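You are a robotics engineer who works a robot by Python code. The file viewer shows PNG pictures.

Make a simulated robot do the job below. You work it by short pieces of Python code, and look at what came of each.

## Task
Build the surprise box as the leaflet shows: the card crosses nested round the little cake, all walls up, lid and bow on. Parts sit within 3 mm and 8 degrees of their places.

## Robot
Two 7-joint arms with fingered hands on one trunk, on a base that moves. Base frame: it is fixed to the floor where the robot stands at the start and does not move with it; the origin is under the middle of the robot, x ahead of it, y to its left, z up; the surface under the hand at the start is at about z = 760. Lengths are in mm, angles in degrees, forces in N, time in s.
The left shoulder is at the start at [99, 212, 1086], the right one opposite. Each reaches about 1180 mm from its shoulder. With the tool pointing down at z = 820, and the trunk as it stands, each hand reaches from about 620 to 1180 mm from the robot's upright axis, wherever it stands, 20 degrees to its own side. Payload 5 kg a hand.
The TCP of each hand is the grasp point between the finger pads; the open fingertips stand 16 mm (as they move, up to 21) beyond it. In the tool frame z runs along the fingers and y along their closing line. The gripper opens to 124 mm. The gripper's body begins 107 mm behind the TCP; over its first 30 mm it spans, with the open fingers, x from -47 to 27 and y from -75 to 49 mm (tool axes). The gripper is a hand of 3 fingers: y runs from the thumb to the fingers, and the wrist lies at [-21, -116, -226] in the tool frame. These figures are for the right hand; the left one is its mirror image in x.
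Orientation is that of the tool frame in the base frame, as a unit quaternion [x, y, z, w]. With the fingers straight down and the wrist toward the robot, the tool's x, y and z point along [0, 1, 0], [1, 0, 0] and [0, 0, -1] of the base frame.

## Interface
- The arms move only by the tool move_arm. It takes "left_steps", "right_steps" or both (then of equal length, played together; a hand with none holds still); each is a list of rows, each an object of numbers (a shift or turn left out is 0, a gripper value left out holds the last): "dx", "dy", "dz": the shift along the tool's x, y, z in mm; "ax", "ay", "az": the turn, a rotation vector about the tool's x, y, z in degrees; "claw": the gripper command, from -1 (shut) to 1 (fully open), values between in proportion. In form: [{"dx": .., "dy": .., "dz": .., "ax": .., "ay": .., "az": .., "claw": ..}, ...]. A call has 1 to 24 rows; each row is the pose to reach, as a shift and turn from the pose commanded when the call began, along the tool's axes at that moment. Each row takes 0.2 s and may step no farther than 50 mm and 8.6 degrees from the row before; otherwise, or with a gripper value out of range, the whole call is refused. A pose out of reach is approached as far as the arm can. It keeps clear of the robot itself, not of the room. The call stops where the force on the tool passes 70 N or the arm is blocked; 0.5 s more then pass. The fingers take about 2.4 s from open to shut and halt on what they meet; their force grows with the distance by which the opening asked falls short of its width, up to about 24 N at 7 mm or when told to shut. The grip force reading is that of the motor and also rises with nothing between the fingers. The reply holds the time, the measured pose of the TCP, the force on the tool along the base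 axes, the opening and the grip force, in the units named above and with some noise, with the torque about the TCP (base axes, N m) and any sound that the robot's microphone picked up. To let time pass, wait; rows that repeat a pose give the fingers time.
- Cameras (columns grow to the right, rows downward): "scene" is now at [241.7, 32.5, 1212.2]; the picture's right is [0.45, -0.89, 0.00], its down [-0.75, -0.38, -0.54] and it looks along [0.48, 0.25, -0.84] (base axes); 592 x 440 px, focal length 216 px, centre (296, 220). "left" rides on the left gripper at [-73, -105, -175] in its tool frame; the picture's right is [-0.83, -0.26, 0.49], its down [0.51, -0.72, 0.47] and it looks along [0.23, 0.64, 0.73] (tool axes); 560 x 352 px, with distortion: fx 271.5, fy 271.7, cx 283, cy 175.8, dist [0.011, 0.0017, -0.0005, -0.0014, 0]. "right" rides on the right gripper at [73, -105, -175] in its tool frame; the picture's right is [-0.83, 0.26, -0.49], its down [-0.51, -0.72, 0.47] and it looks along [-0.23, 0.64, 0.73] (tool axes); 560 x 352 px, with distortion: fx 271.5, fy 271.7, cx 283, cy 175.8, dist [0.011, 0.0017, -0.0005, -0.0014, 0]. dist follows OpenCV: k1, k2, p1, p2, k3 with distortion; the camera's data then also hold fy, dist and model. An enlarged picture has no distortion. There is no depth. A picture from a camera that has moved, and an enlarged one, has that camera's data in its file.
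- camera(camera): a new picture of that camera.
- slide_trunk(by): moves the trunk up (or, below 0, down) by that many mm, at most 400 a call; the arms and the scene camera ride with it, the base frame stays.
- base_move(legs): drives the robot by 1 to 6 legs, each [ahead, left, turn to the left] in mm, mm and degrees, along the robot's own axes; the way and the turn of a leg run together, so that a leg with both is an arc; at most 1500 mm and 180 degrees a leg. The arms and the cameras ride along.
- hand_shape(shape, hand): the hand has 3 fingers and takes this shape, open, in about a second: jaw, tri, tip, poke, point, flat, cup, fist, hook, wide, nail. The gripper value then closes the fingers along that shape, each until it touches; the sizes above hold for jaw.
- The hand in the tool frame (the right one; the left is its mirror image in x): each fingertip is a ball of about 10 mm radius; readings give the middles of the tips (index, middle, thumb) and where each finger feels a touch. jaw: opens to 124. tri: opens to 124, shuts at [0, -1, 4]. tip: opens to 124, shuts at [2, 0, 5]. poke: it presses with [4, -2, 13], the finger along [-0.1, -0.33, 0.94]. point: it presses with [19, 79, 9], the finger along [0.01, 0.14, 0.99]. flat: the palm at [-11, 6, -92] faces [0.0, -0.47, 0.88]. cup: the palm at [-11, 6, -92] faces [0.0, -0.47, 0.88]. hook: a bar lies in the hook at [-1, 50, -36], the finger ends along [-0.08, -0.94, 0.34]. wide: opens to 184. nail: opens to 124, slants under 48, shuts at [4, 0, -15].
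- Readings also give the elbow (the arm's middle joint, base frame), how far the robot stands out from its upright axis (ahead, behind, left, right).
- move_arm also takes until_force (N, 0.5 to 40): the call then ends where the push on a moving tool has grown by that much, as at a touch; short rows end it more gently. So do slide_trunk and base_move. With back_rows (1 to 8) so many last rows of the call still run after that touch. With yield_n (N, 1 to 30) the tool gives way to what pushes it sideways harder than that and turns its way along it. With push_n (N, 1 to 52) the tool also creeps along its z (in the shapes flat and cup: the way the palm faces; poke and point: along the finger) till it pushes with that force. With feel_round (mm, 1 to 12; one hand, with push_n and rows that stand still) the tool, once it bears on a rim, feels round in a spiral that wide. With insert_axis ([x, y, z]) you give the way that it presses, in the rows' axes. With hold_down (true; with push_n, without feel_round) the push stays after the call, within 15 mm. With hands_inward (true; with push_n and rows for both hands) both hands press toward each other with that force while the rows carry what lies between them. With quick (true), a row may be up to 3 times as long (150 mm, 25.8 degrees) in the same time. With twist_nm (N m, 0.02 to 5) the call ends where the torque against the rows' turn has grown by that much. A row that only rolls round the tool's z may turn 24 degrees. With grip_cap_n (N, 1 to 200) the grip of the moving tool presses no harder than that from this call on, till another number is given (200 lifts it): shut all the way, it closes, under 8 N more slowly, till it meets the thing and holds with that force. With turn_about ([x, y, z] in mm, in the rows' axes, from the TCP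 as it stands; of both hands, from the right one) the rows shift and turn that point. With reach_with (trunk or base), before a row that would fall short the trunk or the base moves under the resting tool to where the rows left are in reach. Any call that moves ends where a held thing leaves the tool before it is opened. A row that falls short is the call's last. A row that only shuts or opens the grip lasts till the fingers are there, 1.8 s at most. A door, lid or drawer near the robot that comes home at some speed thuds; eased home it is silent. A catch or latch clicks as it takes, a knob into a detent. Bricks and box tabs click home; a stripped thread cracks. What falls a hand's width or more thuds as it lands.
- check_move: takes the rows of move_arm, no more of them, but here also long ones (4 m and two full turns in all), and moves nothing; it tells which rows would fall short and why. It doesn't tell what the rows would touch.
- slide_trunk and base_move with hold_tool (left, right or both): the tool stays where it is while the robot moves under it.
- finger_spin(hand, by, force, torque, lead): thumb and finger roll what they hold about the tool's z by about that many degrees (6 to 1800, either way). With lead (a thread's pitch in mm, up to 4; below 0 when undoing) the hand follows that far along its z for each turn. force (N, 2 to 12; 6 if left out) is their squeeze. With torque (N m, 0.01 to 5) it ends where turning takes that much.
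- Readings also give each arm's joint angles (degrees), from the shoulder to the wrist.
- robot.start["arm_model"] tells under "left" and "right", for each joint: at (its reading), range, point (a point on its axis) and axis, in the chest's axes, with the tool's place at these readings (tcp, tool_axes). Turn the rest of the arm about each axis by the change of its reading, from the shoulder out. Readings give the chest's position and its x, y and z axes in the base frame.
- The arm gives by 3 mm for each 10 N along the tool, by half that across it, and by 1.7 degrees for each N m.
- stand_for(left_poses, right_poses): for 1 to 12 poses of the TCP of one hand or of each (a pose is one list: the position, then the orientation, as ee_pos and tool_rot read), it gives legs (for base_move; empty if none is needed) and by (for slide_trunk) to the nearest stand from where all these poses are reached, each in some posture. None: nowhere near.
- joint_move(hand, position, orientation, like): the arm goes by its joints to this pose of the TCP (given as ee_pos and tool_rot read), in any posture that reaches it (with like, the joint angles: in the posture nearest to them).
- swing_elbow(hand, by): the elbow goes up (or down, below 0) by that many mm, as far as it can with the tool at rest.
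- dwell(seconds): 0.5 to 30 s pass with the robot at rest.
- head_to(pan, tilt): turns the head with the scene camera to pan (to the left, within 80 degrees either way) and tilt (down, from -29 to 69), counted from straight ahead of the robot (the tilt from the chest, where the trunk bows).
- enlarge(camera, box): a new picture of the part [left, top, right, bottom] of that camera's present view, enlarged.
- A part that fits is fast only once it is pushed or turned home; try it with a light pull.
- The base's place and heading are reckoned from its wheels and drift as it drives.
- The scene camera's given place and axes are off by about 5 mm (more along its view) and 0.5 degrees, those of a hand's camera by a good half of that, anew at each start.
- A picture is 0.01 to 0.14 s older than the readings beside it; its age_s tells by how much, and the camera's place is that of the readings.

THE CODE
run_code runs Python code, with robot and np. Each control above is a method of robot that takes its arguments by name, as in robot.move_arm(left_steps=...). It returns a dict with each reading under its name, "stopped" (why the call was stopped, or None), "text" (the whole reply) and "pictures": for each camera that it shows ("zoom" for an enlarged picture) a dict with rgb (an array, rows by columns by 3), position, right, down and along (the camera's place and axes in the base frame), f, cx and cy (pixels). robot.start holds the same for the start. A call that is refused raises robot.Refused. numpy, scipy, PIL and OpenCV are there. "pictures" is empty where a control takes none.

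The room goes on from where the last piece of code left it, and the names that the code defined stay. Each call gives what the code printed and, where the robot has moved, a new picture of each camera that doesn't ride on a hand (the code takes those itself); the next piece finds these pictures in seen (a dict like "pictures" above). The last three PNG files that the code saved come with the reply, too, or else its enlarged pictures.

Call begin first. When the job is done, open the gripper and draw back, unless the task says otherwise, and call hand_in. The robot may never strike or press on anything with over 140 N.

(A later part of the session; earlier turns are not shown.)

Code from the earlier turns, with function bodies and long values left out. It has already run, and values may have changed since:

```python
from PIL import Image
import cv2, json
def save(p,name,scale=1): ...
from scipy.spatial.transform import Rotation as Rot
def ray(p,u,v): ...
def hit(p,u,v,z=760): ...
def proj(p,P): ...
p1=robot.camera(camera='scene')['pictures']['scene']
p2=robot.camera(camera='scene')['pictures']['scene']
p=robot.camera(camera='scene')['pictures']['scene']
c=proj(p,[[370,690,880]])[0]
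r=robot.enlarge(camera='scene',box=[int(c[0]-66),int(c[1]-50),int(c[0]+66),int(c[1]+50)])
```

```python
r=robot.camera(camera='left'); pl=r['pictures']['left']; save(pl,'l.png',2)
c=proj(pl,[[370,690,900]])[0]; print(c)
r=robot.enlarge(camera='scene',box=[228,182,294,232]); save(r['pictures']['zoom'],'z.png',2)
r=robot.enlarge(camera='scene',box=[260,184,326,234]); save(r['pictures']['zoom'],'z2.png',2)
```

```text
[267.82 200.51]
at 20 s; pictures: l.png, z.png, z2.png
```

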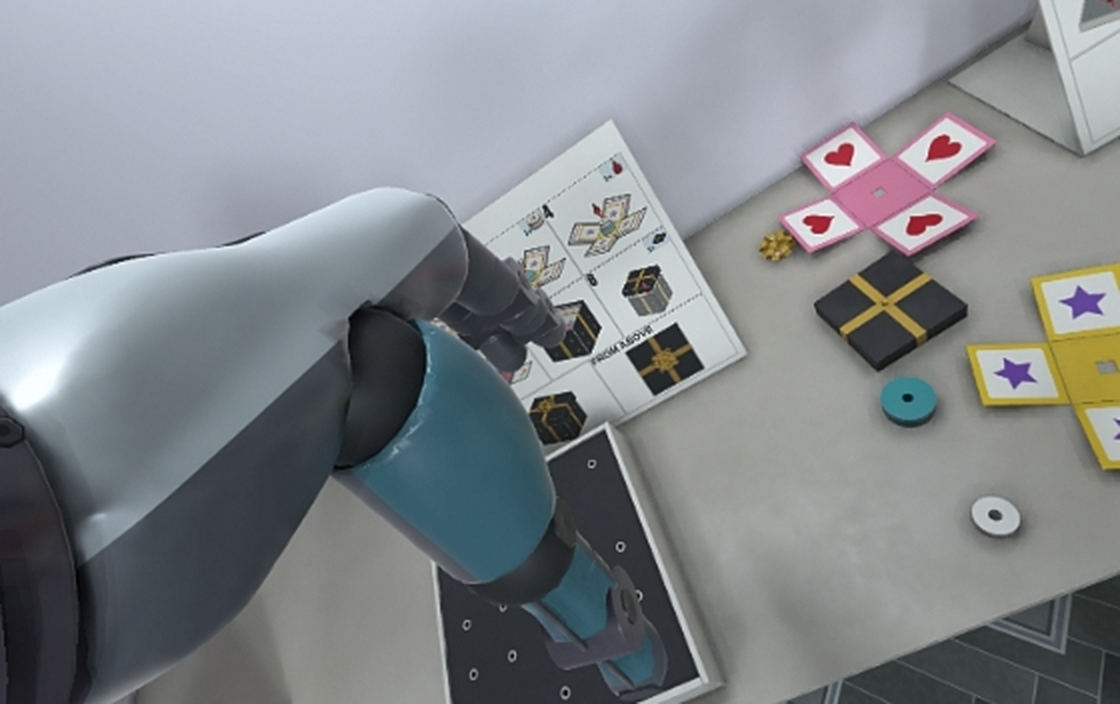

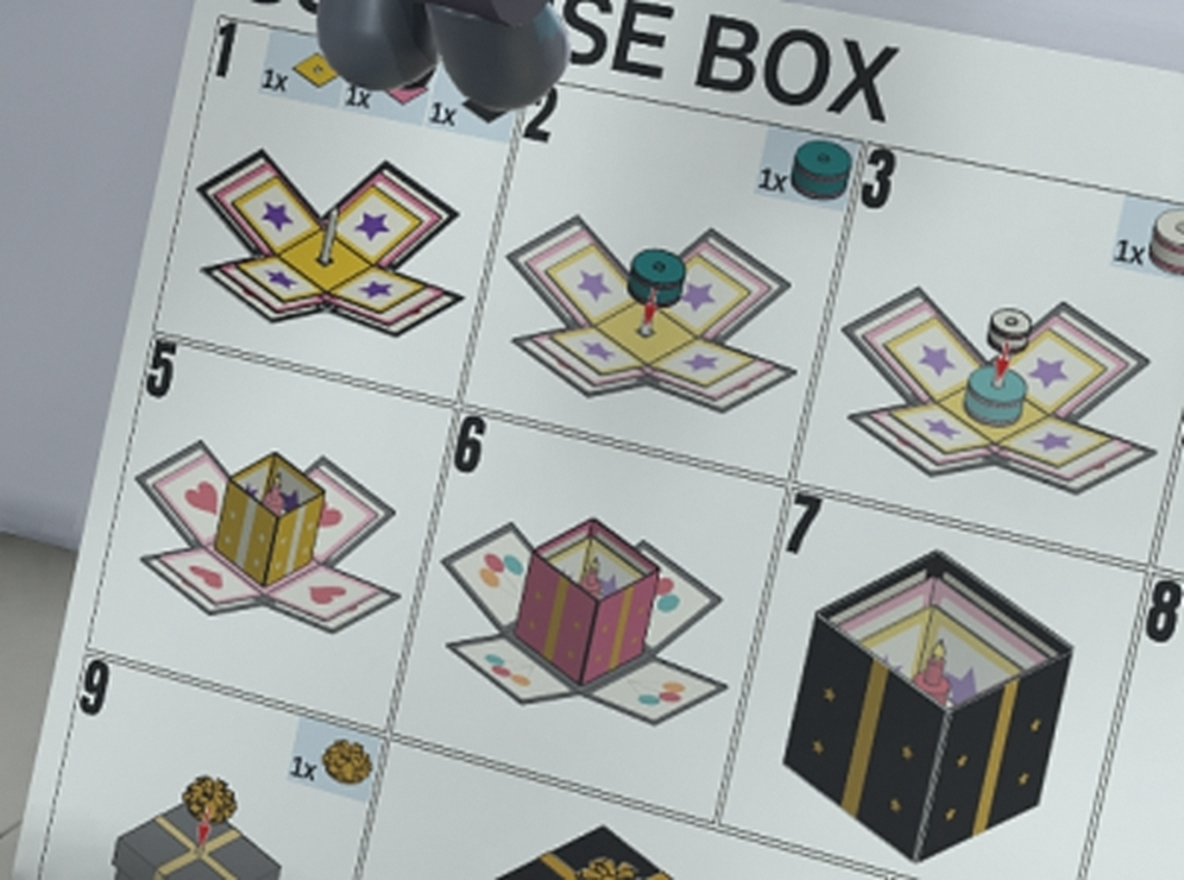

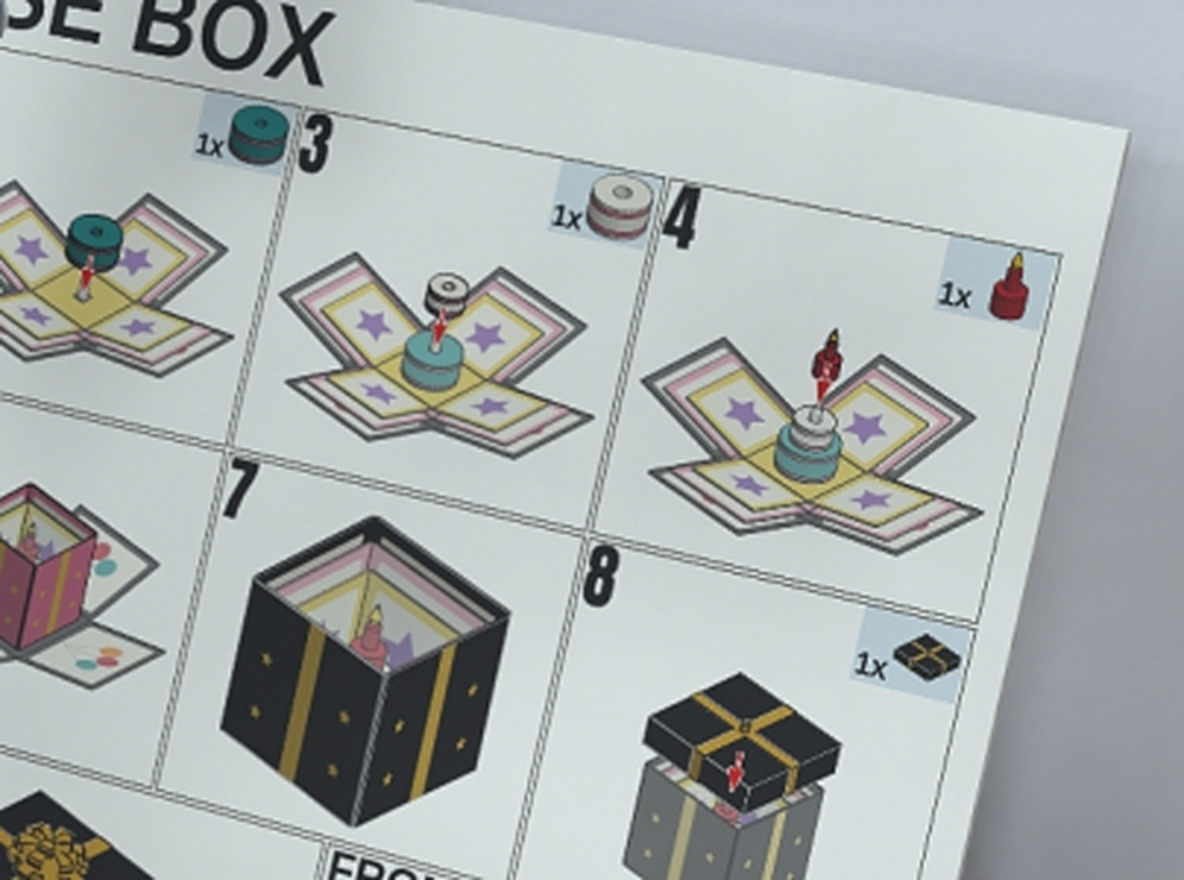

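```python
import time, pickle
TH=23.0
RT=Rot.from_euler('z',TH,degrees=True).as_matrix()   # table -> base
def B(p): return RT@np.array(p,float)
def T(p): return RT.T@np.array(p,float)
S={'r':None}
def upd(r):
    if 'left_ee_pos' in r: S['r']=r
    return r
def pose(h):
    r=S['r']; return T(r[h+'_ee_pos']), RT.T@Rot.from_quat(r[h+'_tool_rot']).as_matrix()
R0=np.array([[0,1,0],[1,0,0],[0,0,-1.]])
def rx(a): return Rot.from_euler('x',a,degrees=True).as_matrix()
def ry(a): return Rot.from_euler('y',a,degrees=True).as_matrix()
def rz(a): return Rot.from_euler('z',a,degrees=True).as_matrix()
def ori(yaw=0,tilt=0,roll=0):
    # tilt>0: fingers point forward (along own y); roll about own horizontal y
    return rz(yaw)@rx(roll)@ry(-tilt)@R0
def rows_for(h,wps,step=30,astep=6,claw=None,n=None):
    p0,Rr=pose(h); rows=[]; pp,RR=p0,Rr
    for w in wps:
        p=np.array(w[0],float); R=w[1] if len(w)>1 and w[1] is not None else RR
        rv=Rot.from_matrix(RR.T@R).as_rotvec()
        k=n or max(1,int(np.ceil(max(np.linalg.norm(p-pp)/step,np.degrees(np.linalg.norm(rv))/astep))))
        for i in range(1,k+1):
            pi=pp+(p-pp)*i/k; Ri=RR@Rot.from_rotvec(rv*i/k).as_matrix()
            rows.append((pi,Ri,w[2] if len(w)>2 else claw))
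        pp,RR=p,R
    return rows
def enc(h,rows):
    p0,Rr=pose(h); out=[]
    for pi,Ri,c in rows:
        d=Rr.T@(pi-p0); a=np.degrees(Rot.from_matrix(Rr.T@Ri).as_rotvec())
        o=dict(dx=float(d[0]),dy=float(d[1]),dz=float(d[2]),ax=float(a[0]),ay=float(a[1]),az=float(a[2]))
        if c is not None: o['claw']=float(c)
        out.append(o)
    return out
def status(h):
    r=S['r']; p,R=pose(h)
    print(h,'t',r['t'],'p',p,'z',R[:,2],'y',R[:,1],'F',T(r[h+'_contact_force']),'gap',r[h+'_finger_gap'],'gf',r[h+'_grip_force'],'stop:',r['stopped'])
def extra(r):
    keys=('t:','left_ee','left_tool','left_contact','left_moment','left_finger','left_grip','left_shape','left_joint','left_elbow','right_ee','right_tool','right_contact','right_moment','right_finger','right_grip','right_shape','right_joint','right_elbow','trunk travel','robot x','stands out','chest','head pan')
    e=[l for l in r['text'].split('\n') if not l.startswith(keys) and l.strip()]
    if e: print('  >>',' | '.join(e))
def go(h,wps,step=30,astep=6,claw=None,quiet=False,**kw):
    rows=rows_for(h,wps,step,astep,claw)
    while rows:
        ch,rows=rows[:24],rows[24:]
        r=upd(robot.move_arm(**{h+'_steps':enc(h,ch)},**kw)); extra(r)
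        if r['stopped']: break
    if not quiet: status(h)
    return r
def chk(h,wps):
    rows=rows_for(h,wps,n=1)
    r=robot.check_move(**{h+'_steps':enc(h,rows)}); return r['text']
def toT(p):
    q=dict(p)
    for k in ('position','right','down','along'): q[k]=T(p[k])
    return q
def cam(c): return toT(robot.camera(camera=c)['pictures'][c])
def zoom(c,box): return toT(robot.enlarge(camera=c,box=[float(b) for b in box])['pictures']['zoom'])
r=upd(robot.base_move(legs=[[-50,-110,0]])); print(r['text'])
r=upd(robot.head_to(pan=0,tilt=45))
print(T(list(r['robot x, y, heading'][:2])+[0])); status('left'); status('right')
print(r['left_tool_rot'], r['left_ee_pos'])
p=robot.camera(camera='right')['pictures']['right']; print({k:(list(v) if isinstance(v,np.ndarray) else v) for k,v in p.items() if k!='rgb'})
```

```text
t: 22.1
left_ee_pos: [193.2, 377.6, 1151.0]
left_tool_rot: [0.555, 0.832, -0.001, 0.002]
left_contact_force: [0.1, 0.4, 0.3]
left_moment: [-0.01, 0.0, -0.05]
left_finger_gap: 123.7
left_grip_force: 0.0
left_shape: jaw
left_fingertips: [[-9.4, 71.6, 3.7], [16.3, 70.8, 4.5], [0.0, -72.2, 1.9]]
left_joint angles: [82.4, 60.5, -11.6, 122.1, 67.2, -108.1, 35.1]
left_elbow: [-205.8, 467.1, 1055.3]
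right_ee_pos: [383.4, -17.7, 1092.5]
right_tool_rot: [0.553, 0.833, -0.001, 0.001]
right_contact_force: [0.3, 1.1, 0.0]
right_moment: [-0.05, 0.02, 0.01]
right_finger_gap: 123.7
right_grip_force: 0.0
right_shape: jaw
right_fingertips: [[9.1, 70.6, 3.7], [-16.0, 72.3, 5.5], [0.6, -72.3, 2.1]]
right_joint angles: [103.8, 32.0, -50.6, 124.8, 53.0, -115.0, 68.2]
right_elbow: [388.6, -439.2, 1074.7]
trunk travel left (down, up): [-375.0, 188.0]
robot x, y, heading: [-234.5, -221.7, 22.9]
stands out: [744.0, 278.0, 722.0, 532.0]
chest position: [-174.0, -197.0, 1190.2]
chest axes: [[0.7888, 0.3303, -0.5184], [-0.387, 0.9221, -0.0012], [0.4776, 0.2016, 0.8551]]
head pan, tilt: [25.0, 30.1]
[-303.93 -111.51    0.  ]
left t 23.4 p [ 324.25  270.19 1152.1 ] z [ 0. -0. -1.] y [ 1.   -0.01  0.  ] F [-0.13  0.71 -0.6 ] gap 123.7 gf 0.2 stop: None
right t 23.4 p [ 344.75 -167.52 1093.1 ] z [ 0.  0. -1.] y [ 1. -0.  0.] F [-0.33  1.01 -0.8 ] gap 123.7 gf 0.1 stop: None
[0.555, 0.832, 0.0, 0.002] [192.9, 375.4, 1152.1]
{'position': [np.float64(259.6), np.float64(7.5), np.float64(1267.5)], 'right': [np.float64(0.5617), np.float64(-0.6643), np.float64(0.4931)], 'down': [np.float64(-0.4691), np.float64(-0.7467), np.float64(-0.4715)], 'along': [np.float64(0.6815), np.float64(0.0336), np.float64(-0.7311)], 'f': 271.5, 'cx': 283.0, 'cy': 175.8, 'fy': 271.7, 'dist': [np.float64(0.011), np.float64(0.0017), np.float64(-0.0005), np.float64(-0.0014), np.float64(0.0)], 'model': 'radial', 'age_s': 0.123}
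at 23 s; pictures: scene
```

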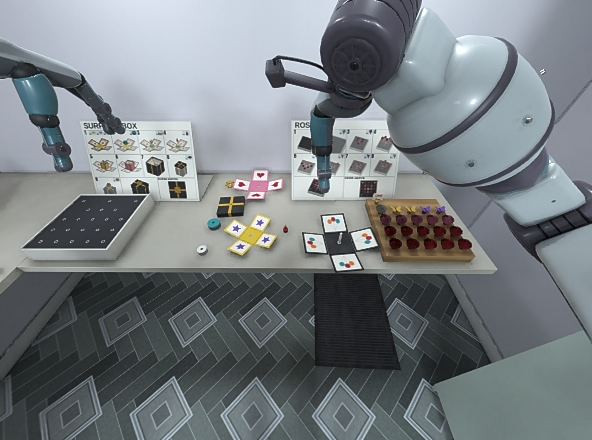

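```python
t0=time.time()
print(chk('right',[([400,-230,950],ori(0))]))
print(chk('left',[([420,150,950],ori(0))]))
go('right',[([380,-330,960],ori(0))])
go('left',[([380,170,980],ori(0))])
pr=cam('right'); pl=cam('left'); save(pr,'r.png',2); save(pl,'l.png',2)
print(time.time()-t0)
```

```text
every row is in reach
right fingertips at the last pose, as now bent (base frame): [[520.0, -19.0, 946.0], [531.0, -42.0, 945.0], [392.0, -83.0, 948.0]]
every row is in reach
left fingertips at the last pose, as now bent (base frame): [[397.0, 323.0, 946.0], [388.0, 346.0, 945.0], [262.0, 275.0, 948.0]]
  >> right joints allow a turn about the tool's z of: [120.0, -230.0] | the right forearm leant on something, up to 23 N | stops so far: 1 | stopped in row 8 (right hand): the arm was blocked (forearm on something outside); the commanded pose is now the measured one
right t 25.2 p [ 370.86 -282.35  997.1 ] z [ 0.  0. -1.] y [ 1. -0.  0.] F [0.69 0.36 0.  ] gap 123.7 gf 0.1 stop: stopped in row 8 (right hand): the arm was blocked (forearm on something outside); the commanded pose is now the measured one
  >> left joints allow a turn about the tool's z of: [220.0, -130.0] | the right forearm leant on something, up to 18 N | stops so far: 1
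left t 27.2 p [380.46 170.49 980.5 ] z [ 0. -0. -1.] y [1. 0. 0.] F [-0.57  0.46 -0.1 ] gap 123.7 gf 0.1 stop: None
4.5681023597717285
at 27 s; pictures: scene, r.png, l.png
```

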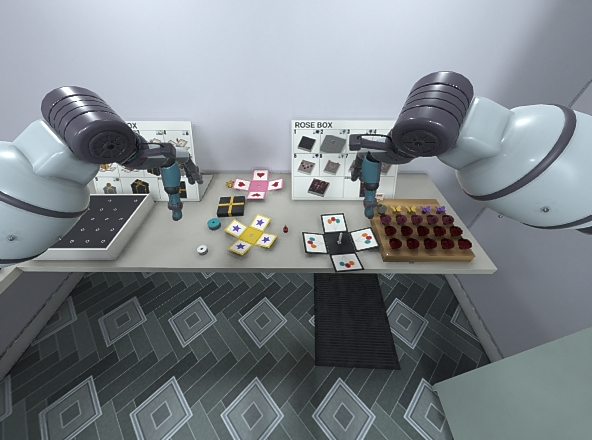

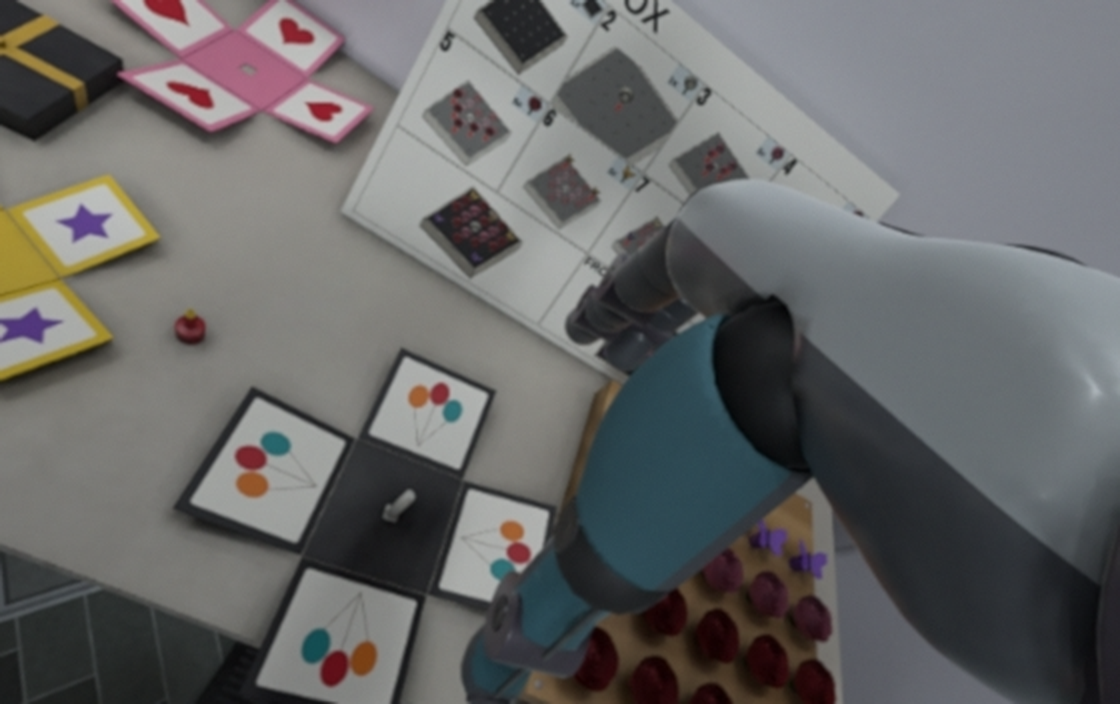

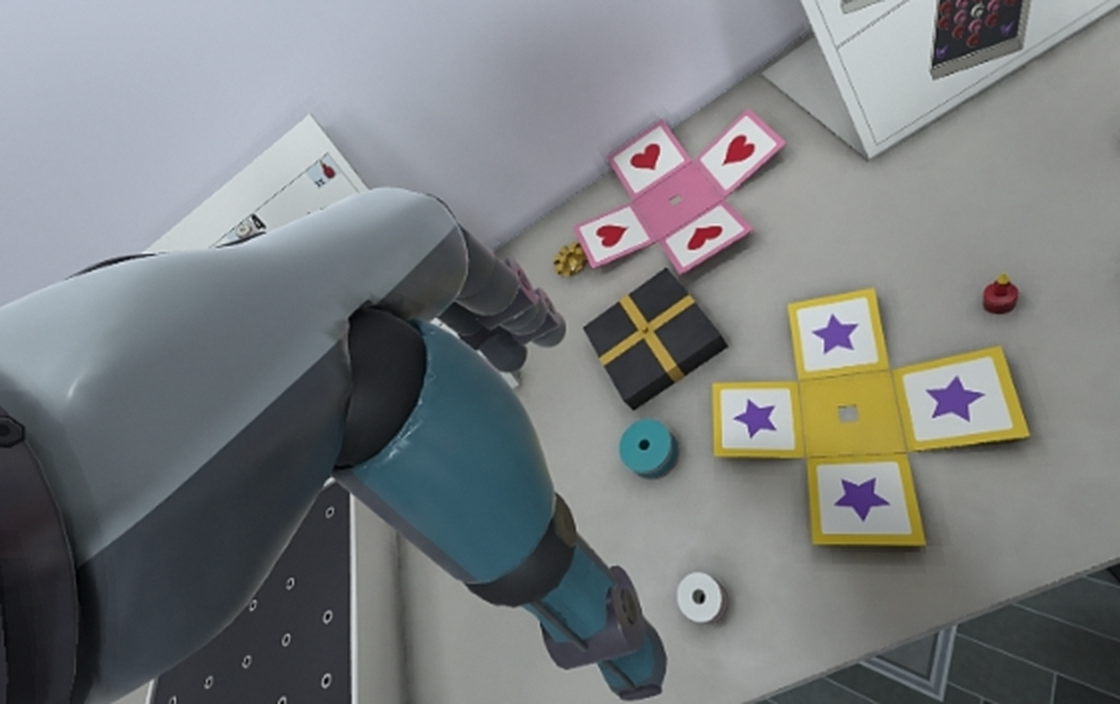

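```python
print(T(S['r']['right_elbow']), S['r']['right_joint angles'])
go('right',[([355,-200,1060],ori(0))])
print(T(S['r']['right_elbow']), S['r']['right_joint angles'])
r=upd(robot.head_to(pan=-70,tilt=35))
p=cam('scene'); save(p,'a.png',2); pcab=p
print(r['text'])
```

```text
[  81.85 -688.08 1084.8 ] [100.8, 52.3, -60.0, 126.6, 53.3, -93.5, 64.0]
  >> right joints allow a turn about the tool's z of: [120.0, -240.0] | the right forearm leant on something, up to 10 N | stops so far: 1
right t 28.5 p [ 354.17 -200.09 1060.7 ] z [ 0.  0. -1.] y [1. 0. 0.] F [-0.28  0.12 -0.2 ] gap 123.7 gf 0.0 stop: None
[ 148.2  -620.32 1113.1 ] [108.1, 41.2, -59.9, 125.9, 56.4, -103.8, 70.1]
t: 30.3
left_ee_pos: [284.1, 304.4, 979.3]
left_tool_rot: [0.55, 0.835, 0.001, 0.0]
left_contact_force: [0.8, -0.1, 0.7]
left_moment: [0.01, 0.06, 0.0]
left_finger_gap: 123.7
left_grip_force: 0.1
left_shape: jaw
left_fingertips: [[-9.4, 71.6, 3.7], [15.7, 71.7, 5.1], [0.0, -72.2, 1.9]]
left_joint angles: [75.7, 55.9, -30.1, 124.5, 50.7, -94.0, 45.0]
left_elbow: [-187.7, 445.8, 996.9]
right_ee_pos: [404.3, -45.7, 1060.5]
right_tool_rot: [0.55, 0.835, 0.001, 0.0]
right_contact_force: [0.2, -0.4, 0.8]
right_moment: [-0.03, -0.03, 0.02]
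right_finger_gap: 123.7
right_grip_force: 0.2
right_shape: jaw
right_fingertips: [[9.1, 70.6, 3.7], [-16.0, 72.3, 5.5], [0.6, -72.3, 2.1]]
right_joint angles: [108.0, 41.3, -59.8, 125.9, 56.4, -103.8, 70.1]
right_elbow: [381.3, -511.6, 1109.9]
trunk travel left (down, up): [-376.0, 188.0]
robot x, y, heading: [-236.2, -221.4, 22.8]
stands out: [778.0, 279.0, 694.0, 594.0]
chest position: [-174.9, -198.6, 1190.4]
chest axes: [[0.7882, 0.3306, -0.5191], [-0.3867, 0.9222, 0.0], [0.4787, 0.2008, 0.8547]]
head pan, tilt: [-69.9, 35.0]
stops so far: 1
at 30 s; pictures: scene, a.png
```

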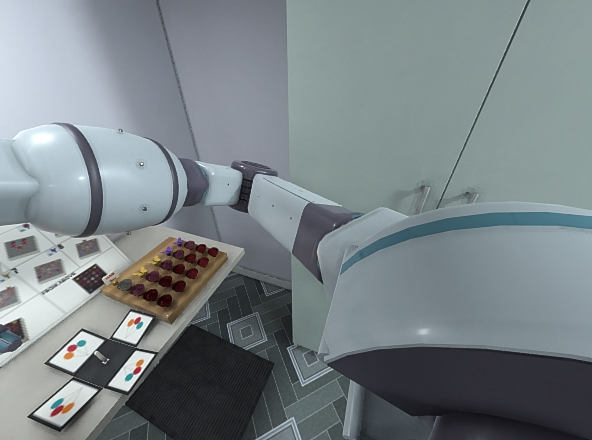

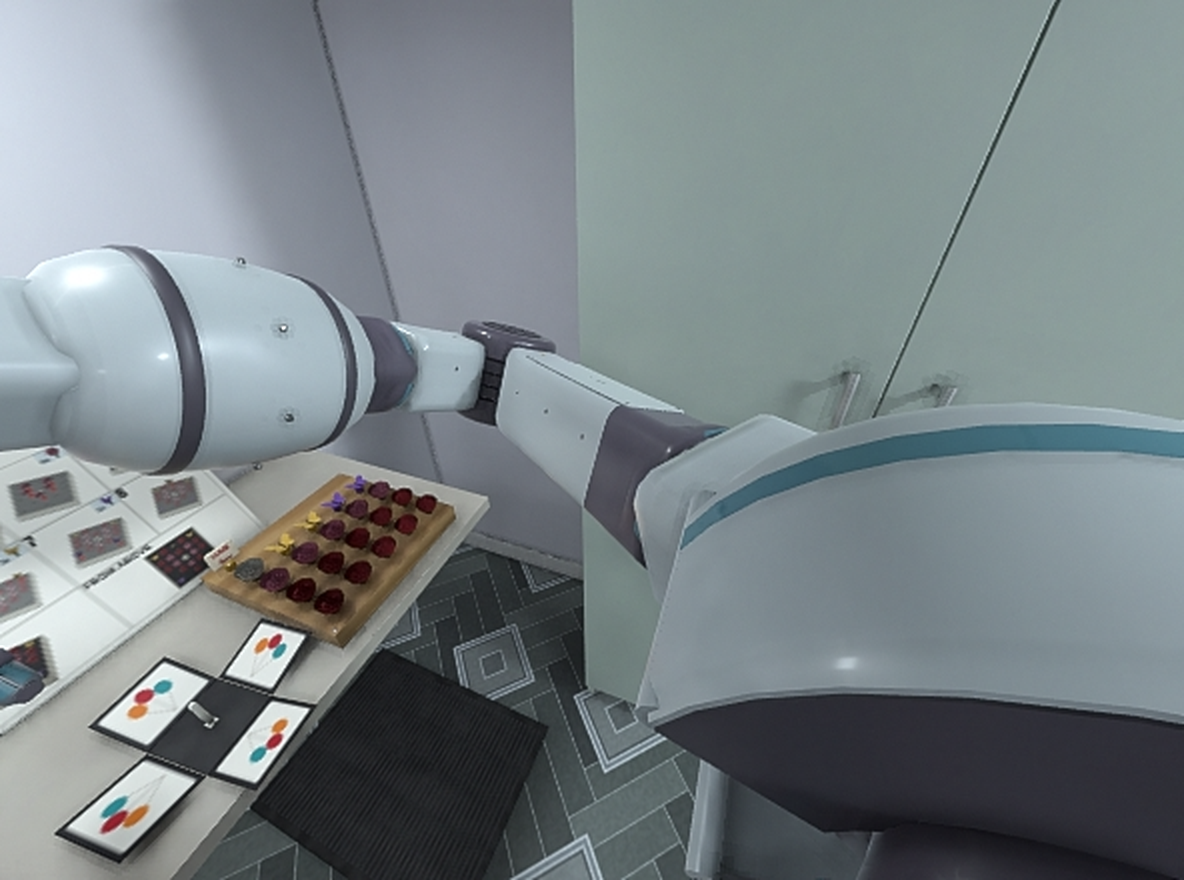

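```python
print(hit(pcab,586/2,686/2,0), hit(pcab,640/2,708/2,0))
r=upd(robot.base_move(legs=[[0,100,0]])); extra(r)
r=upd(robot.head_to(pan=-8,tilt=38))
print(T(list(r['robot x, y, heading'][:2])+[0]),r['robot x, y, heading'])
def elb(h): return T(S['r'][h+'_elbow'])
def status(h):
    r=S['r']; p,R=pose(h)
    print(h,'t',r['t'],'p',p,'z',R[:,2],'y',R[:,1],'F',T(r[h+'_contact_force']),'gap',r[h+'_finger_gap'],'gf',r[h+'_grip_force'],'elb',elb(h).round(),'J',r[h+'_joint angles'],'stop:',r['stopped'])
def extra(r):
    keys=('t:','left_ee','left_tool','left_contact','left_moment','left_finger_gap','left_fingertips','left_grip','left_shape','left_joint','left_elbow','right_ee','right_tool','right_contact','right_moment','right_finger_gap','right_fingertips','right_grip','right_shape','right_joint','right_elbow','trunk travel','robot x','stands out','chest','head pan','stops so far','left joints allow','right joints allow')
    e=[l for l in r['text'].split('\n') if not l.startswith(keys) and l.strip()]
    if e: print('  >>',' | '.join(e))
class Halt(Exception): pass
def go(h,wps,step=30,astep=6,claw=None,quiet=False,soft=False,**kw):
    rows=rows_for(h,wps,step,astep,claw)
    while rows:
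        n=24
        if h=='right':
            e=elb(h); n=int(np.clip((e[1]+675)/max(step,astep*5),1,24)) if e[0]<260 else 3
        ch,rows=rows[:n],rows[n:]
        r=upd(robot.move_arm(**{h+'_steps':enc(h,ch)},**kw)); extra(r)
        if r['stopped']:
            if not soft and 'until_force' not in kw: status(h); raise Halt(r['stopped'])
            break
        if h=='right' and rows:
            e2=elb(h)
            if e2[1]<-650 and e2[0]<230 and e2[1]<e[1]-0.5: status(h); raise Halt('elbow near cabinet')
    if not quiet: status(h)
    return r
status('left'); status('right')
```

```text
[ 114.04 -793.88    0.  ] [ -53.15 -789.44    0.  ]
  >> stops so far: 1
[-303.63  -15.6     0.  ] [-273.4, -133.0, 22.9]
left t 33.7 p [381.32 268.99 980.9 ] z [ 0.  0. -1.] y [1. 0. 0.] F [ 0.45 -0.73  0.5 ] gap 123.7 gf 0.1 elb [   1.  583. 1000.] J [75.7, 55.9, -30.1, 124.5, 50.7, -94.0, 45.0] stop: None
right t 33.7 p [ 355.88 -100.87 1060.5 ] z [ 0.  0. -1.] y [1.   0.01 0.  ] F [-0.67 -0.04 -0.3 ] gap 123.7 gf 0.0 elb [ 152. -519. 1108.] J [108.0, 41.2, -59.8, 125.9, 56.5, -103.8, 70.1] stop: None
at 34 s; pictures: scene
```

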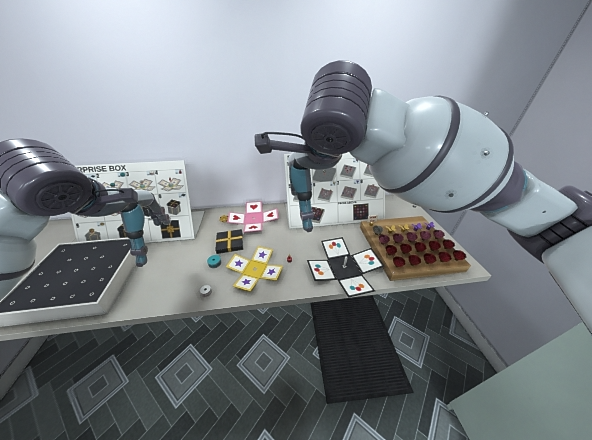

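```python
for i in range(4):
    r=upd(robot.dwell(seconds=0.5)); print(r['left_ee_pos'],r['left_tool_rot'],r['right_ee_pos'],r['robot x, y, heading'],r['chest position'],r['left_contact_force'])
r=upd(robot.swing_elbow(hand='right',by=-80)); extra(r); status('right')
```

```text
[245.9, 396.6, 980.8] [0.55, 0.835, 0.001, 0.0] [367.0, 46.2, 1060.5] [-273.4, -133.0, 22.9] [-211.0, -105.7, 1190.6] [0.3, -0.1, -0.3]
[245.9, 396.6, 980.9] [0.55, 0.835, 0.001, 0.0] [367.0, 46.2, 1060.5] [-273.4, -133.0, 22.9] [-211.0, -105.7, 1190.6] [-0.1, -0.6, 0.4]
[245.9, 396.6, 980.9] [0.55, 0.835, 0.001, 0.0] [367.0, 46.2, 1060.5] [-273.4, -133.0, 22.9] [-211.0, -105.6, 1190.6] [0.5, 0.5, 0.4]
[245.9, 396.6, 980.9] [0.55, 0.835, 0.001, 0.001] [367.0, 46.2, 1060.5] [-273.4, -133.0, 22.9] [-211.0, -105.6, 1190.6] [0.0, 0.7, 0.1]
right t 36.9 p [ 356.06 -100.95 1060.5 ] z [-0.  0. -1.] y [ 1.  0. -0.] F [0.56 0.3  0.4 ] gap 123.7 gf 0.0 elb [ 161. -473. 1025.] J [95.9, 33.9, -45.1, 125.9, 48.3, -114.0, 61.8] stop: None
at 37 s; pictures: scene
```

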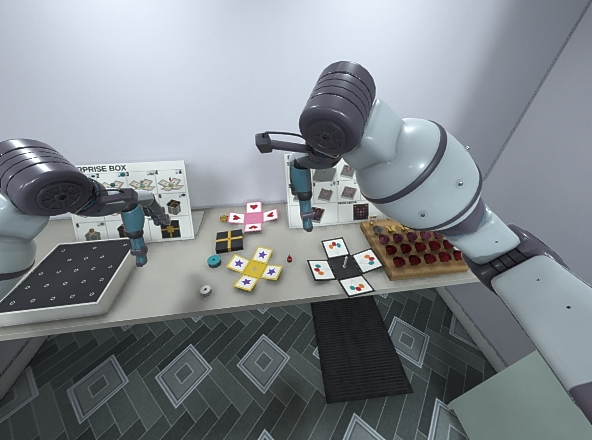

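```python
OBJ=dict(black=([396,-258,770],150),yellow=([428,46,770],125),pink=([718,53,770],135))
def zoomat(c,P,rad,full=None,minw=None):
    full=full or cam(c); H,W=full['rgb'].shape[:2]
    d=(np.array(P,float)-full['position'])@full['along']
    if d<30: return None
    uv=proj(full,P)[0]; hh=rad*full['f']/d; hw=hh*W/H
    if hw>W/2: hw=W/2; hh=H/2
    if not(-10<uv[0]<W+10 and -10<uv[1]<H+10): return None
    x=np.clip(uv[0],hw,W-hw); y=np.clip(uv[1],hh,H-hh)
    return zoom(c,[x-hw,y-hh,x+hw,y+hh])
VIEWS=[]
def view(c):
    upd(robot.dwell(seconds=0.5))
    f=cam(c); v=dict(cam=c,full=f,z={})
    if c!='scene': v['pose']=pose(c)
    for k,(P,rad) in OBJ.items():
        z=zoomat(c,P,rad,f)
        if z is not None: v['z'][k]=z
    VIEWS.append(v); return v
def sheet(ims,name,cols=3):
    ims=[i['rgb'] if isinstance(i,dict) else i for i in ims]
    h=max(i.shape[0] for i in ims); w=max(i.shape[1] for i in ims)
    rows=int(np.ceil(len(ims)/cols)); out=np.zeros((rows*h,cols*w,3),np.uint8)
    for k,i in enumerate(ims): out[k//cols*h:k//cols*h+i.shape[0],k%cols*w:k%cols*w+i.shape[1]]=i
    Image.fromarray(out).save(name)
for w in [([330,-100,960],ori(0)),([300,-60,900],ori(-10,20)),([400,-130,930],ori(10,0)),([480,-100,940],ori(20,0)),([400,-220,930],ori(-10,10)),([330,-280,940],ori(-10,20)),([400,-320,960],ori(0,10))]:
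    go('right',[w]); view('right')
sheet([v['full'] for v in VIEWS],'a.png')
z=VIEWS[0]['z']['black']; print({k:v for k,v in z.items() if k!='rgb'}); print(VIEWS[0]['full']['along'])
```

```text
right t 38.7 p [ 328.63 -100.82  959.8 ] z [ 0. -0. -1.] y [1. 0. 0.] F [0.26 0.87 0.  ] gap 123.7 gf 0.0 elb [ 122. -529. 1025.] J [95.0, 42.3, -59.6, 131.4, 45.0, -102.5, 70.8] stop: None
right t 40.6 p [301.51 -60.3  900.2 ] z [ 0.34 -0.06 -0.94] y [ 0.92 -0.16  0.34] F [ 0.72 -0.09  0.6 ] gap 123.8 gf 0.1 elb [ 129. -483.  972.] J [89.2, 35.9, -76.0, 138.5, 8.2, -111.7, 85.7] stop: None
right t 42.5 p [ 400.22 -130.77  931.6 ] z [-0.01 -0.   -1.  ] y [ 0.98  0.18 -0.01] F [ 0.54 -0.01  0.  ] gap 123.9 gf 0.0 elb [ 102. -558. 1051.] J [96.9, 47.2, -63.6, 121.2, 49.1, -84.8, 55.9] stop: None
right t 44.1 p [478.75 -98.82 940.  ] z [ 0.01  0.01 -1.  ] y [0.94 0.34 0.01] F [ 0.08 -1.34 -0.5 ] gap 123.9 gf 0.0 elb [ 141. -518. 1054.] J [99.7, 41.1, -63.9, 107.8, 53.7, -76.7, 40.6] stop: None
right t 46.9 p [ 400.22 -219.31  930.6 ] z [ 0.16 -0.04 -0.99] y [ 0.97 -0.18  0.17] F [-0.21  0.52  0.2 ] gap 123.9 gf 0.0 elb [  52. -599. 1047.] J [92.4, 54.9, -62.7, 127.9, 33.3, -90.0, 72.9] stop: None
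right t 50.2 p [ 329.88 -278.32  940.3 ] z [ 0.34 -0.06 -0.94] y [ 0.92 -0.17  0.34] F [0.45 0.03 0.2 ] gap 123.9 gf 0.0 elb [ -49. -666. 1074.] J [85.4, 69.5, -62.0, 141.8, 22.1, -83.6, 79.1] stop: None
right t 52.0 p [ 353.31 -292.72  945.7 ] z [ 0.28 -0.03 -0.96] y [ 0.95 -0.11  0.29] F [-0.58 -0.08 -0.2 ] gap 123.9 gf 0.1 elb [ -55. -668. 1087.] J [87.2, 70.5, -60.2, 136.9, 30.0, -77.6, 72.6] stop: None
Traceback (most recent call last):
  File "code13", line 28, in <module>
    go('right',[w]); view('right')
    ~~^^^^^^^^^^^^^
  File "code11", line 28, in go
    if e2[1]<-650 and e2[0]<230 and e2[1]<e[1]-0.5: status(h); raise Halt('elbow near cabinet')
                                                               ^^^^^^^^^^^^^^^^^^^^^^^^^^^^^^^^
Halt: elbow near cabinet
at 52 s; pictures: scene, 084_zoom.png, 090_zoom.png, 091_zoom.png
```

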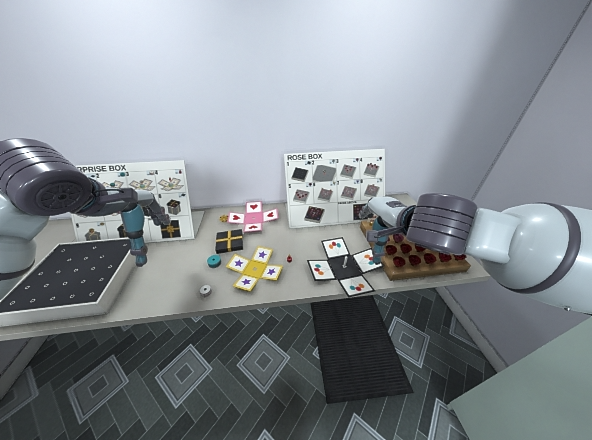

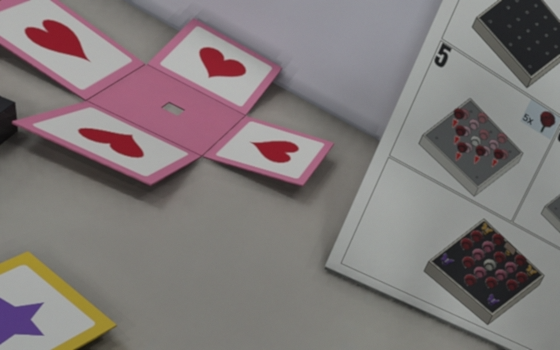

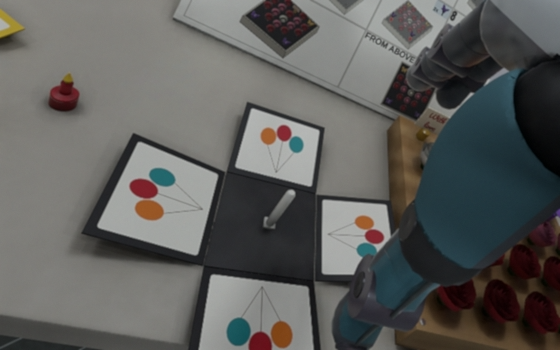

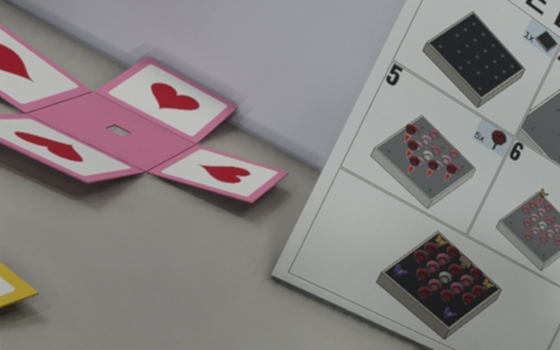

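```python
r=upd(robot.swing_elbow(hand='right',by=-120)); extra(r); status('right')
go('right',[([400,-320,990],ori(0,10))]); view('right')
for w in [([380,200,960],ori(0)),([330,120,920],ori(-25,10)),([450,150,930],ori(10,0)),([520,150,930],ori(0,0)),([350,60,900],ori(0,25)),([350,0,950],ori(-20,0))]:
    go('left',[w]); view('left')
sheet([v['full'] for v in VIEWS],'a.png')
z=VIEWS[0]['z']['black']; print({k:v for k,v in z.items() if k!='rgb'}); print(VIEWS[0]['full']['along'])
```

```text
right t 53.7 p [ 353.48 -292.57  945.4 ] z [ 0.28 -0.03 -0.96] y [ 0.95 -0.11  0.29] F [0.03 0.32 0.4 ] gap 123.9 gf 0.1 elb [ -65. -635.  975.] J [62.0, 59.7, -29.9, 136.9, 27.3, -85.1, 58.5] stop: None
right t 55.9 p [ 401.2  -319.89  991.5 ] z [ 0.17  0.   -0.98] y [ 0.98 -0.    0.17] F [-0.25  0.43  0.9 ] gap 123.9 gf 0.1 elb [ -31. -629. 1001.] J [71.3, 59.2, -27.7, 126.0, 44.9, -83.6, 44.6] stop: None
left t 57.4 p [380.31 199.57 959.5 ] z [ 0.  0. -1.] y [1.   0.01 0.  ] F [-0.59 -0.62  0.  ] gap 123.7 gf 0.2 elb [ 42. 540. 972.] J [77.7, 48.3, -35.6, 126.0, 44.3, -98.6, 49.8] stop: None
left t 59.4 p [330.06 119.32 921.  ] z [ 0.16 -0.07 -0.98] y [ 0.89 -0.42  0.17] F [-0.71 -0.13 -0.1 ] gap 123.7 gf 0.0 elb [ -0. 557. 947.] J [68.7, 51.2, -37.3, 134.6, 43.4, -77.4, 36.1] stop: None
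left t 62.3 p [449.75 148.69 927.4 ] z [-0.  0. -1.] y [ 0.98  0.17 -0.  ] F [-0.33  0.25  0.1 ] gap 123.7 gf 0.1 elb [101. 466. 943.] J [81.1, 37.0, -41.6, 115.3, 32.4, -102.4, 55.5] stop: None
left t 64.0 p [518.8  150.12 930.  ] z [-0. -0. -1.] y [ 1.  0. -0.] F [-0.4  0.6  0.2] gap 123.7 gf 0.0 elb [122. 454. 957.] J [84.4, 35.0, -41.3, 103.9, 36.8, -92.4, 41.8] stop: None
left t 66.4 p [350.48  61.98 899.6 ] z [ 0.43 -0.   -0.9 ] y [0.9  0.01 0.43] F [-0.24  0.21 -0.6 ] gap 123.8 gf 0.0 elb [ 33. 471. 877.] J [68.0, 38.3, -52.1, 137.0, 0.0, -92.2, 61.6] stop: None
left t 68.6 p [350.54  -0.83 951.1 ] z [-0.  0. -1.] y [ 0.94 -0.34 -0.  ] F [ 0.23 -0.75 -0.1 ] gap 123.8 gf 0.1 elb [133. 407. 933.] J [82.9, 29.3, -46.0, 125.1, 40.8, -101.4, 44.2] stop: None
{'position': array([ 223.63,  -28.01, 1134.5 ]), 'right': array([ 0.26, -0.83,  0.49]), 'down': array([-0.72, -0.51, -0.47]), 'along': array([ 0.64, -0.23, -0.73]), 'f': 503.5, 'cx': 214.9, 'cy': 24.6, 'age_s': 0.113}
[ 0.64 -0.23 -0.73]
at 69 s; pictures: scene, a.png
```

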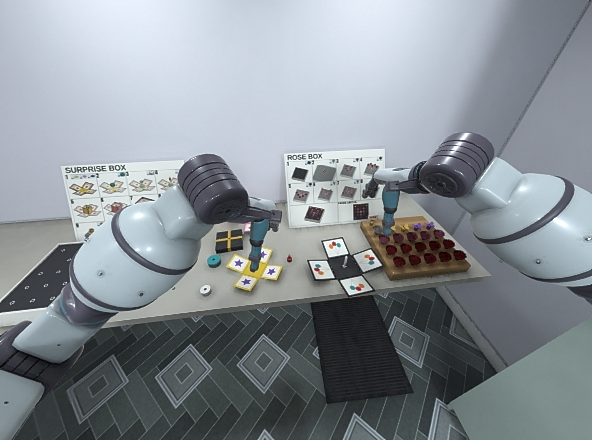

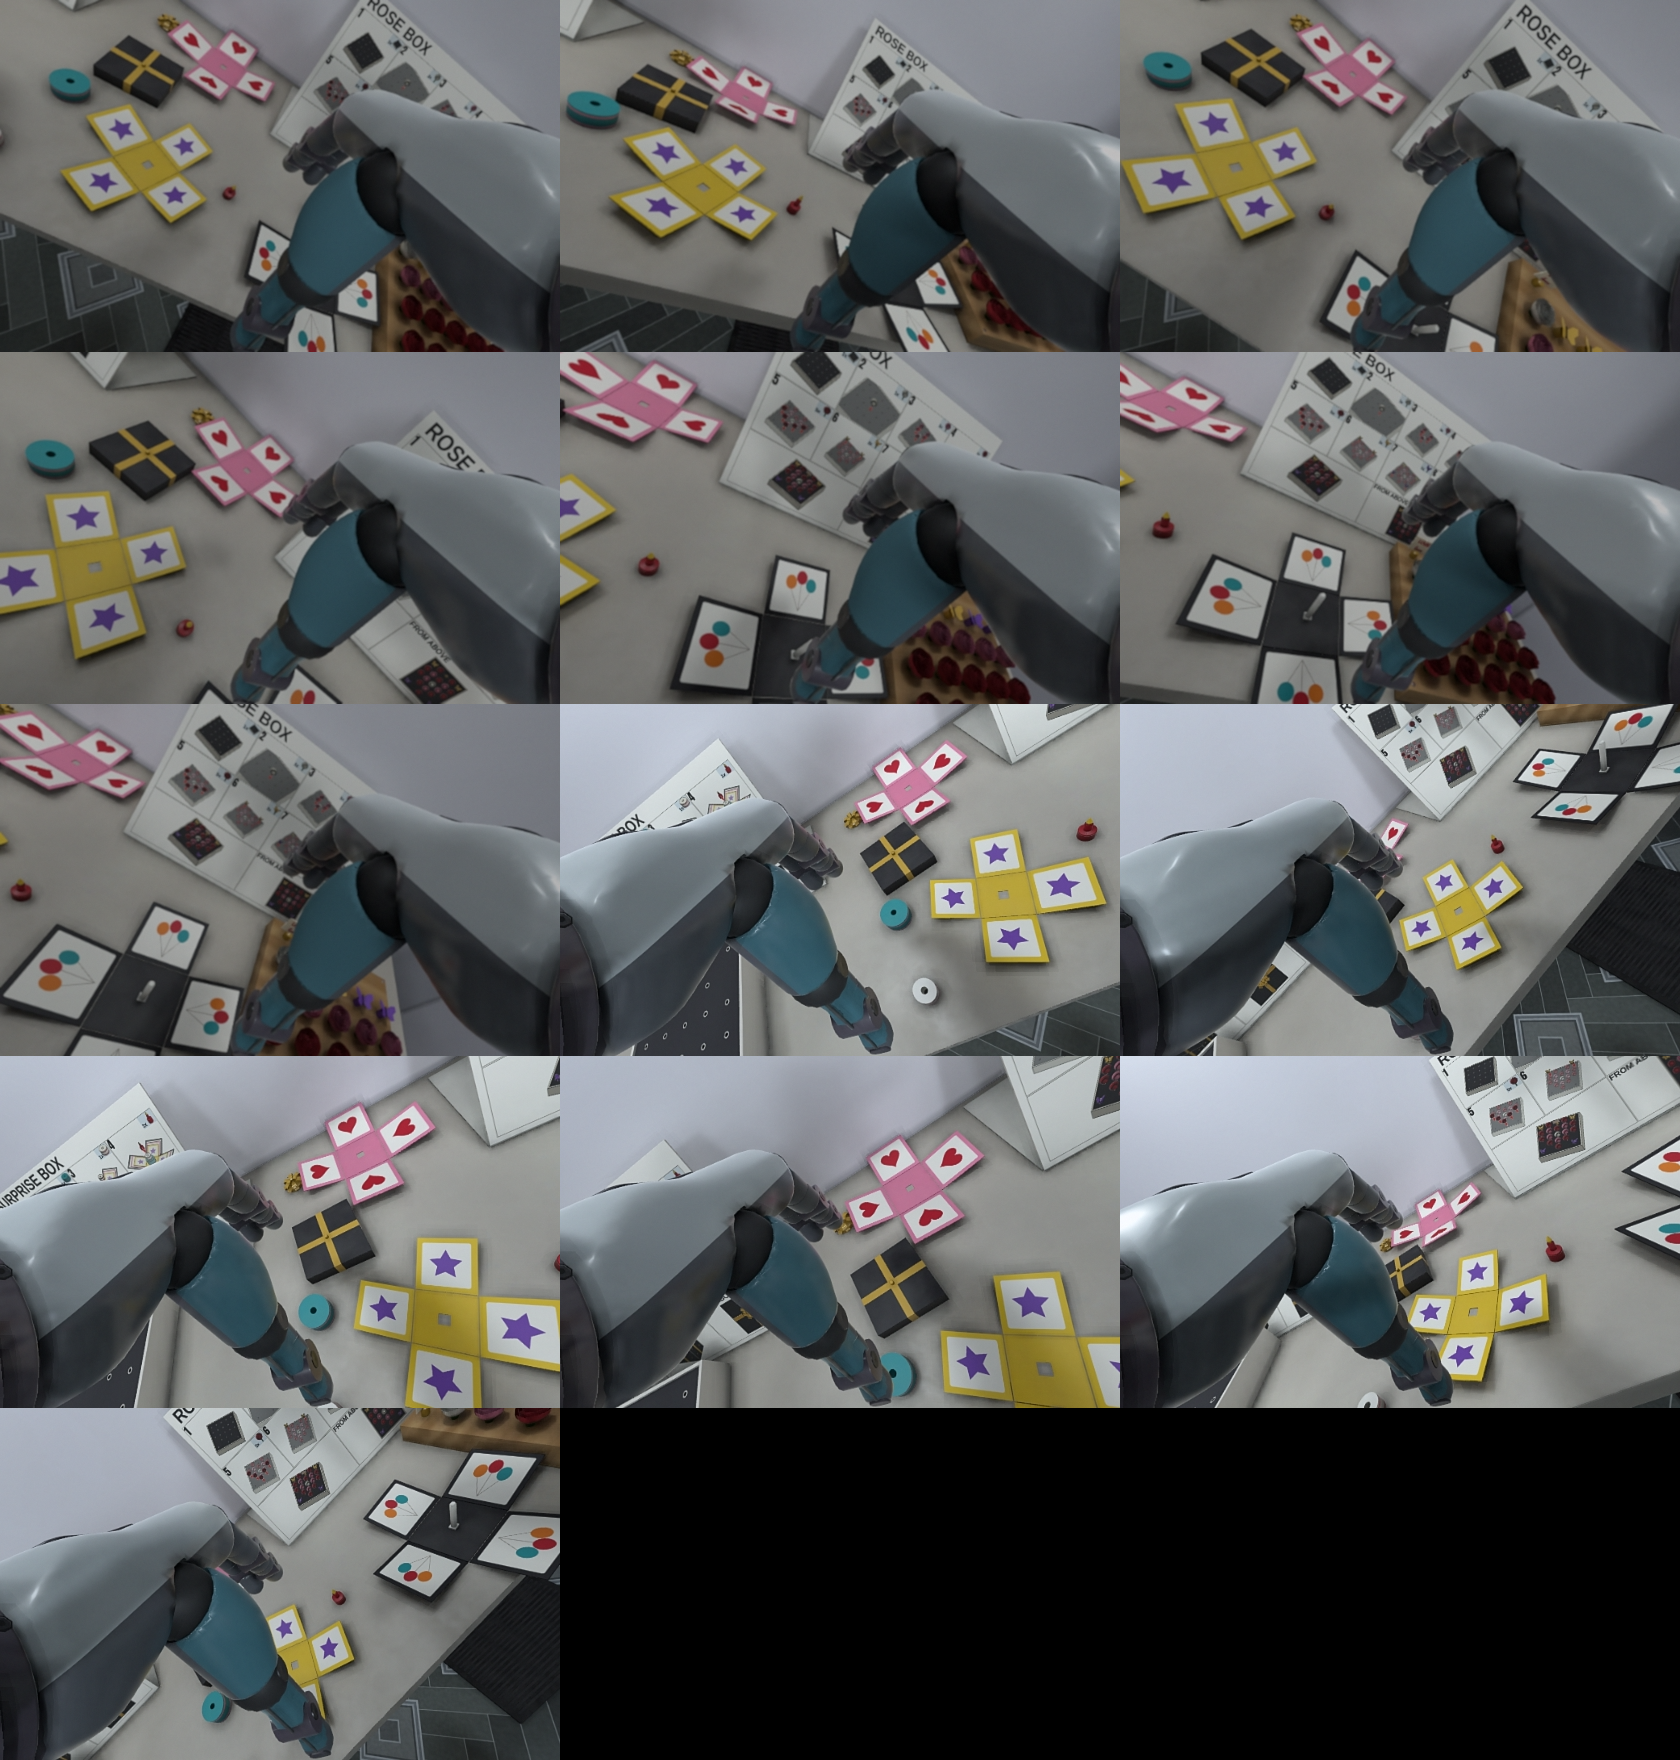

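```python
for w in [([400,-50,900],ori(-15,0)),([380,-40,880],ori(-40,10)),([330,-60,900],ori(-20,20))]:
    go('left',[w]); view('left')
go('left',[([350,60,950],ori(-10,10)),([380,260,1000],ori(0,0))]); view('left')
for pan,tilt in [(-8,38),(10,30),(-20,25),(0,55)]:
    upd(robot.head_to(pan=pan,tilt=tilt)); view('scene')
upd(robot.head_to(pan=-8,tilt=38))
from scipy import ndimage as ndi
def blobs(p):
    im=p['rgb']; hsv=cv2.cvtColor(im,cv2.COLOR_RGB2HSV).astype(int); Hh,Ss,Vv=hsv[...,0],hsv[...,1],hsv[...,2]
    cls=dict(purple=(Hh>120)&(Hh<145)&(Ss>80),red=((Hh>170)|(Hh<3))&(Ss>140),teal=(Hh>85)&(Hh<100)&(Ss>110),orange=(Hh>8)&(Hh<19)&(Ss>130))
    out=[]; f=im.astype(float)
    for k,m in cls.items():
        lab,n=ndi.label(m&(Vv>40))
        for i,sl in enumerate(ndi.find_objects(lab)):
            mm=lab==i+1; a=mm.sum()
            if a<40 or a>12000: continue
            if sl[0].start<5 or sl[1].start<5 or sl[0].stop>im.shape[0]-5 or sl[1].stop>im.shape[1]-5: continue
            ring=ndi.binary_dilation(mm,iterations=5)&~ndi.binary_dilation(mm,iterations=3)
            white=(Ss[ring]<45)&(Vv[ring]>95)
            if white.mean()<(0.9 if k=='purple' else 0.55): continue
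            bg=np.median(f[ring][white],0); fg=np.median(f[ndi.binary_erosion(mm)] if ndi.binary_erosion(mm).sum()>5 else f[mm],0)
            al=np.clip((f-bg)@(fg-bg)/((fg-bg)@(fg-bg)),0,1)
            oth=np.zeros_like(mm)
            for k2,m2 in cls.items():
                if k2!=k: oth|=m2
            w=al*(ndi.binary_dilation(mm,iterations=2)&~(ndi.binary_dilation(oth&~mm)&~mm))
            yy,xx=np.nonzero(w); ww=w[yy,xx]
            out.append((k,(xx@ww)/ww.sum(),(yy@ww)/ww.sum(),a))
    return out
for v in VIEWS:
    v['b']={k:blobs(z) for k,z in v['z'].items()}
    print(v['cam'],{k:len(b) for k,b in v['b'].items()})
sheet([VIEWS[12]['z']['black'],VIEWS[13]['z']['black'],VIEWS[7]['z']['yellow'],VIEWS[10]['z']['pink']],'a.png',2)
```

```text
left t 70.2 p [399.81 -50.1  900.  ] z [-0.  0. -1.] y [ 0.97 -0.26 -0.01] F [-0.13 -0.05  0.  ] gap 123.8 gf 0.0 elb [145. 358. 914.] J [82.2, 23.2, -51.1, 115.6, 31.9, -97.8, 46.5] stop: None
left t 72.1 p [379.94 -39.82 880.7 ] z [ 0.14 -0.11 -0.98] y [ 0.75 -0.63  0.18] F [ 0.86  0.5  -0.1 ] gap 123.8 gf 0.0 elb [ 90. 437. 901.] J [76.1, 33.3, -49.5, 120.7, 40.8, -73.3, 25.3] stop: None
left t 73.8 p [330.16 -61.38 900.6 ] z [ 0.32 -0.12 -0.94] y [ 0.89 -0.32  0.34] F [ 0.83 -0.35 -0.4 ] gap 123.8 gf 0.1 elb [ 69. 396. 849.] J [69.7, 27.9, -52.4, 133.1, 11.3, -86.8, 47.6] stop: None
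left t 77.2 p [380.35 259.3  997.6 ] z [-0. -0. -1.] y [ 1. -0. -0.] F [ 0.24 -0.21 -0.3 ] gap 123.8 gf 0.1 elb [ 26. 550. 969.] J [74.3, 49.7, -23.8, 124.3, 48.7, -100.8, 41.1] stop: None
right {'black': 7, 'yellow': 6, 'pink': 4}
right {'black': 6, 'yellow': 6, 'pink': 4}
right {'black': 5, 'yellow': 6, 'pink': 4}
right {'yellow': 5, 'pink': 4}
right {'black': 7, 'pink': 4}
right {'black': 9, 'pink': 3}
right {'black': 9, 'pink': 4}
left {'yellow': 5, 'pink': 4}
left {'black': 13, 'yellow': 6, 'pink': 2}
left {'yellow': 6, 'pink': 4}
left {'yellow': 6, 'pink': 4}
left {'yellow': 7, 'pink': 4}
left {'black': 14, 'yellow': 4, 'pink': 0}
left {'black': 10, 'yellow': 3, 'pink': 0}
left {'black': 12, 'yellow': 8, 'pink': 2}
left {'black': 13, 'yellow': 4, 'pink': 0}
left {'yellow': 6, 'pink': 4}
scene {'black': 13, 'yellow': 6, 'pink': 4}
scene {'black': 14, 'yellow': 6, 'pink': 4}
scene {'black': 13, 'yellow': 5, 'pink': 4}
scene {'black': 13, 'yellow': 6, 'pink': 4}
at 86 s; pictures: scene, a.png
```

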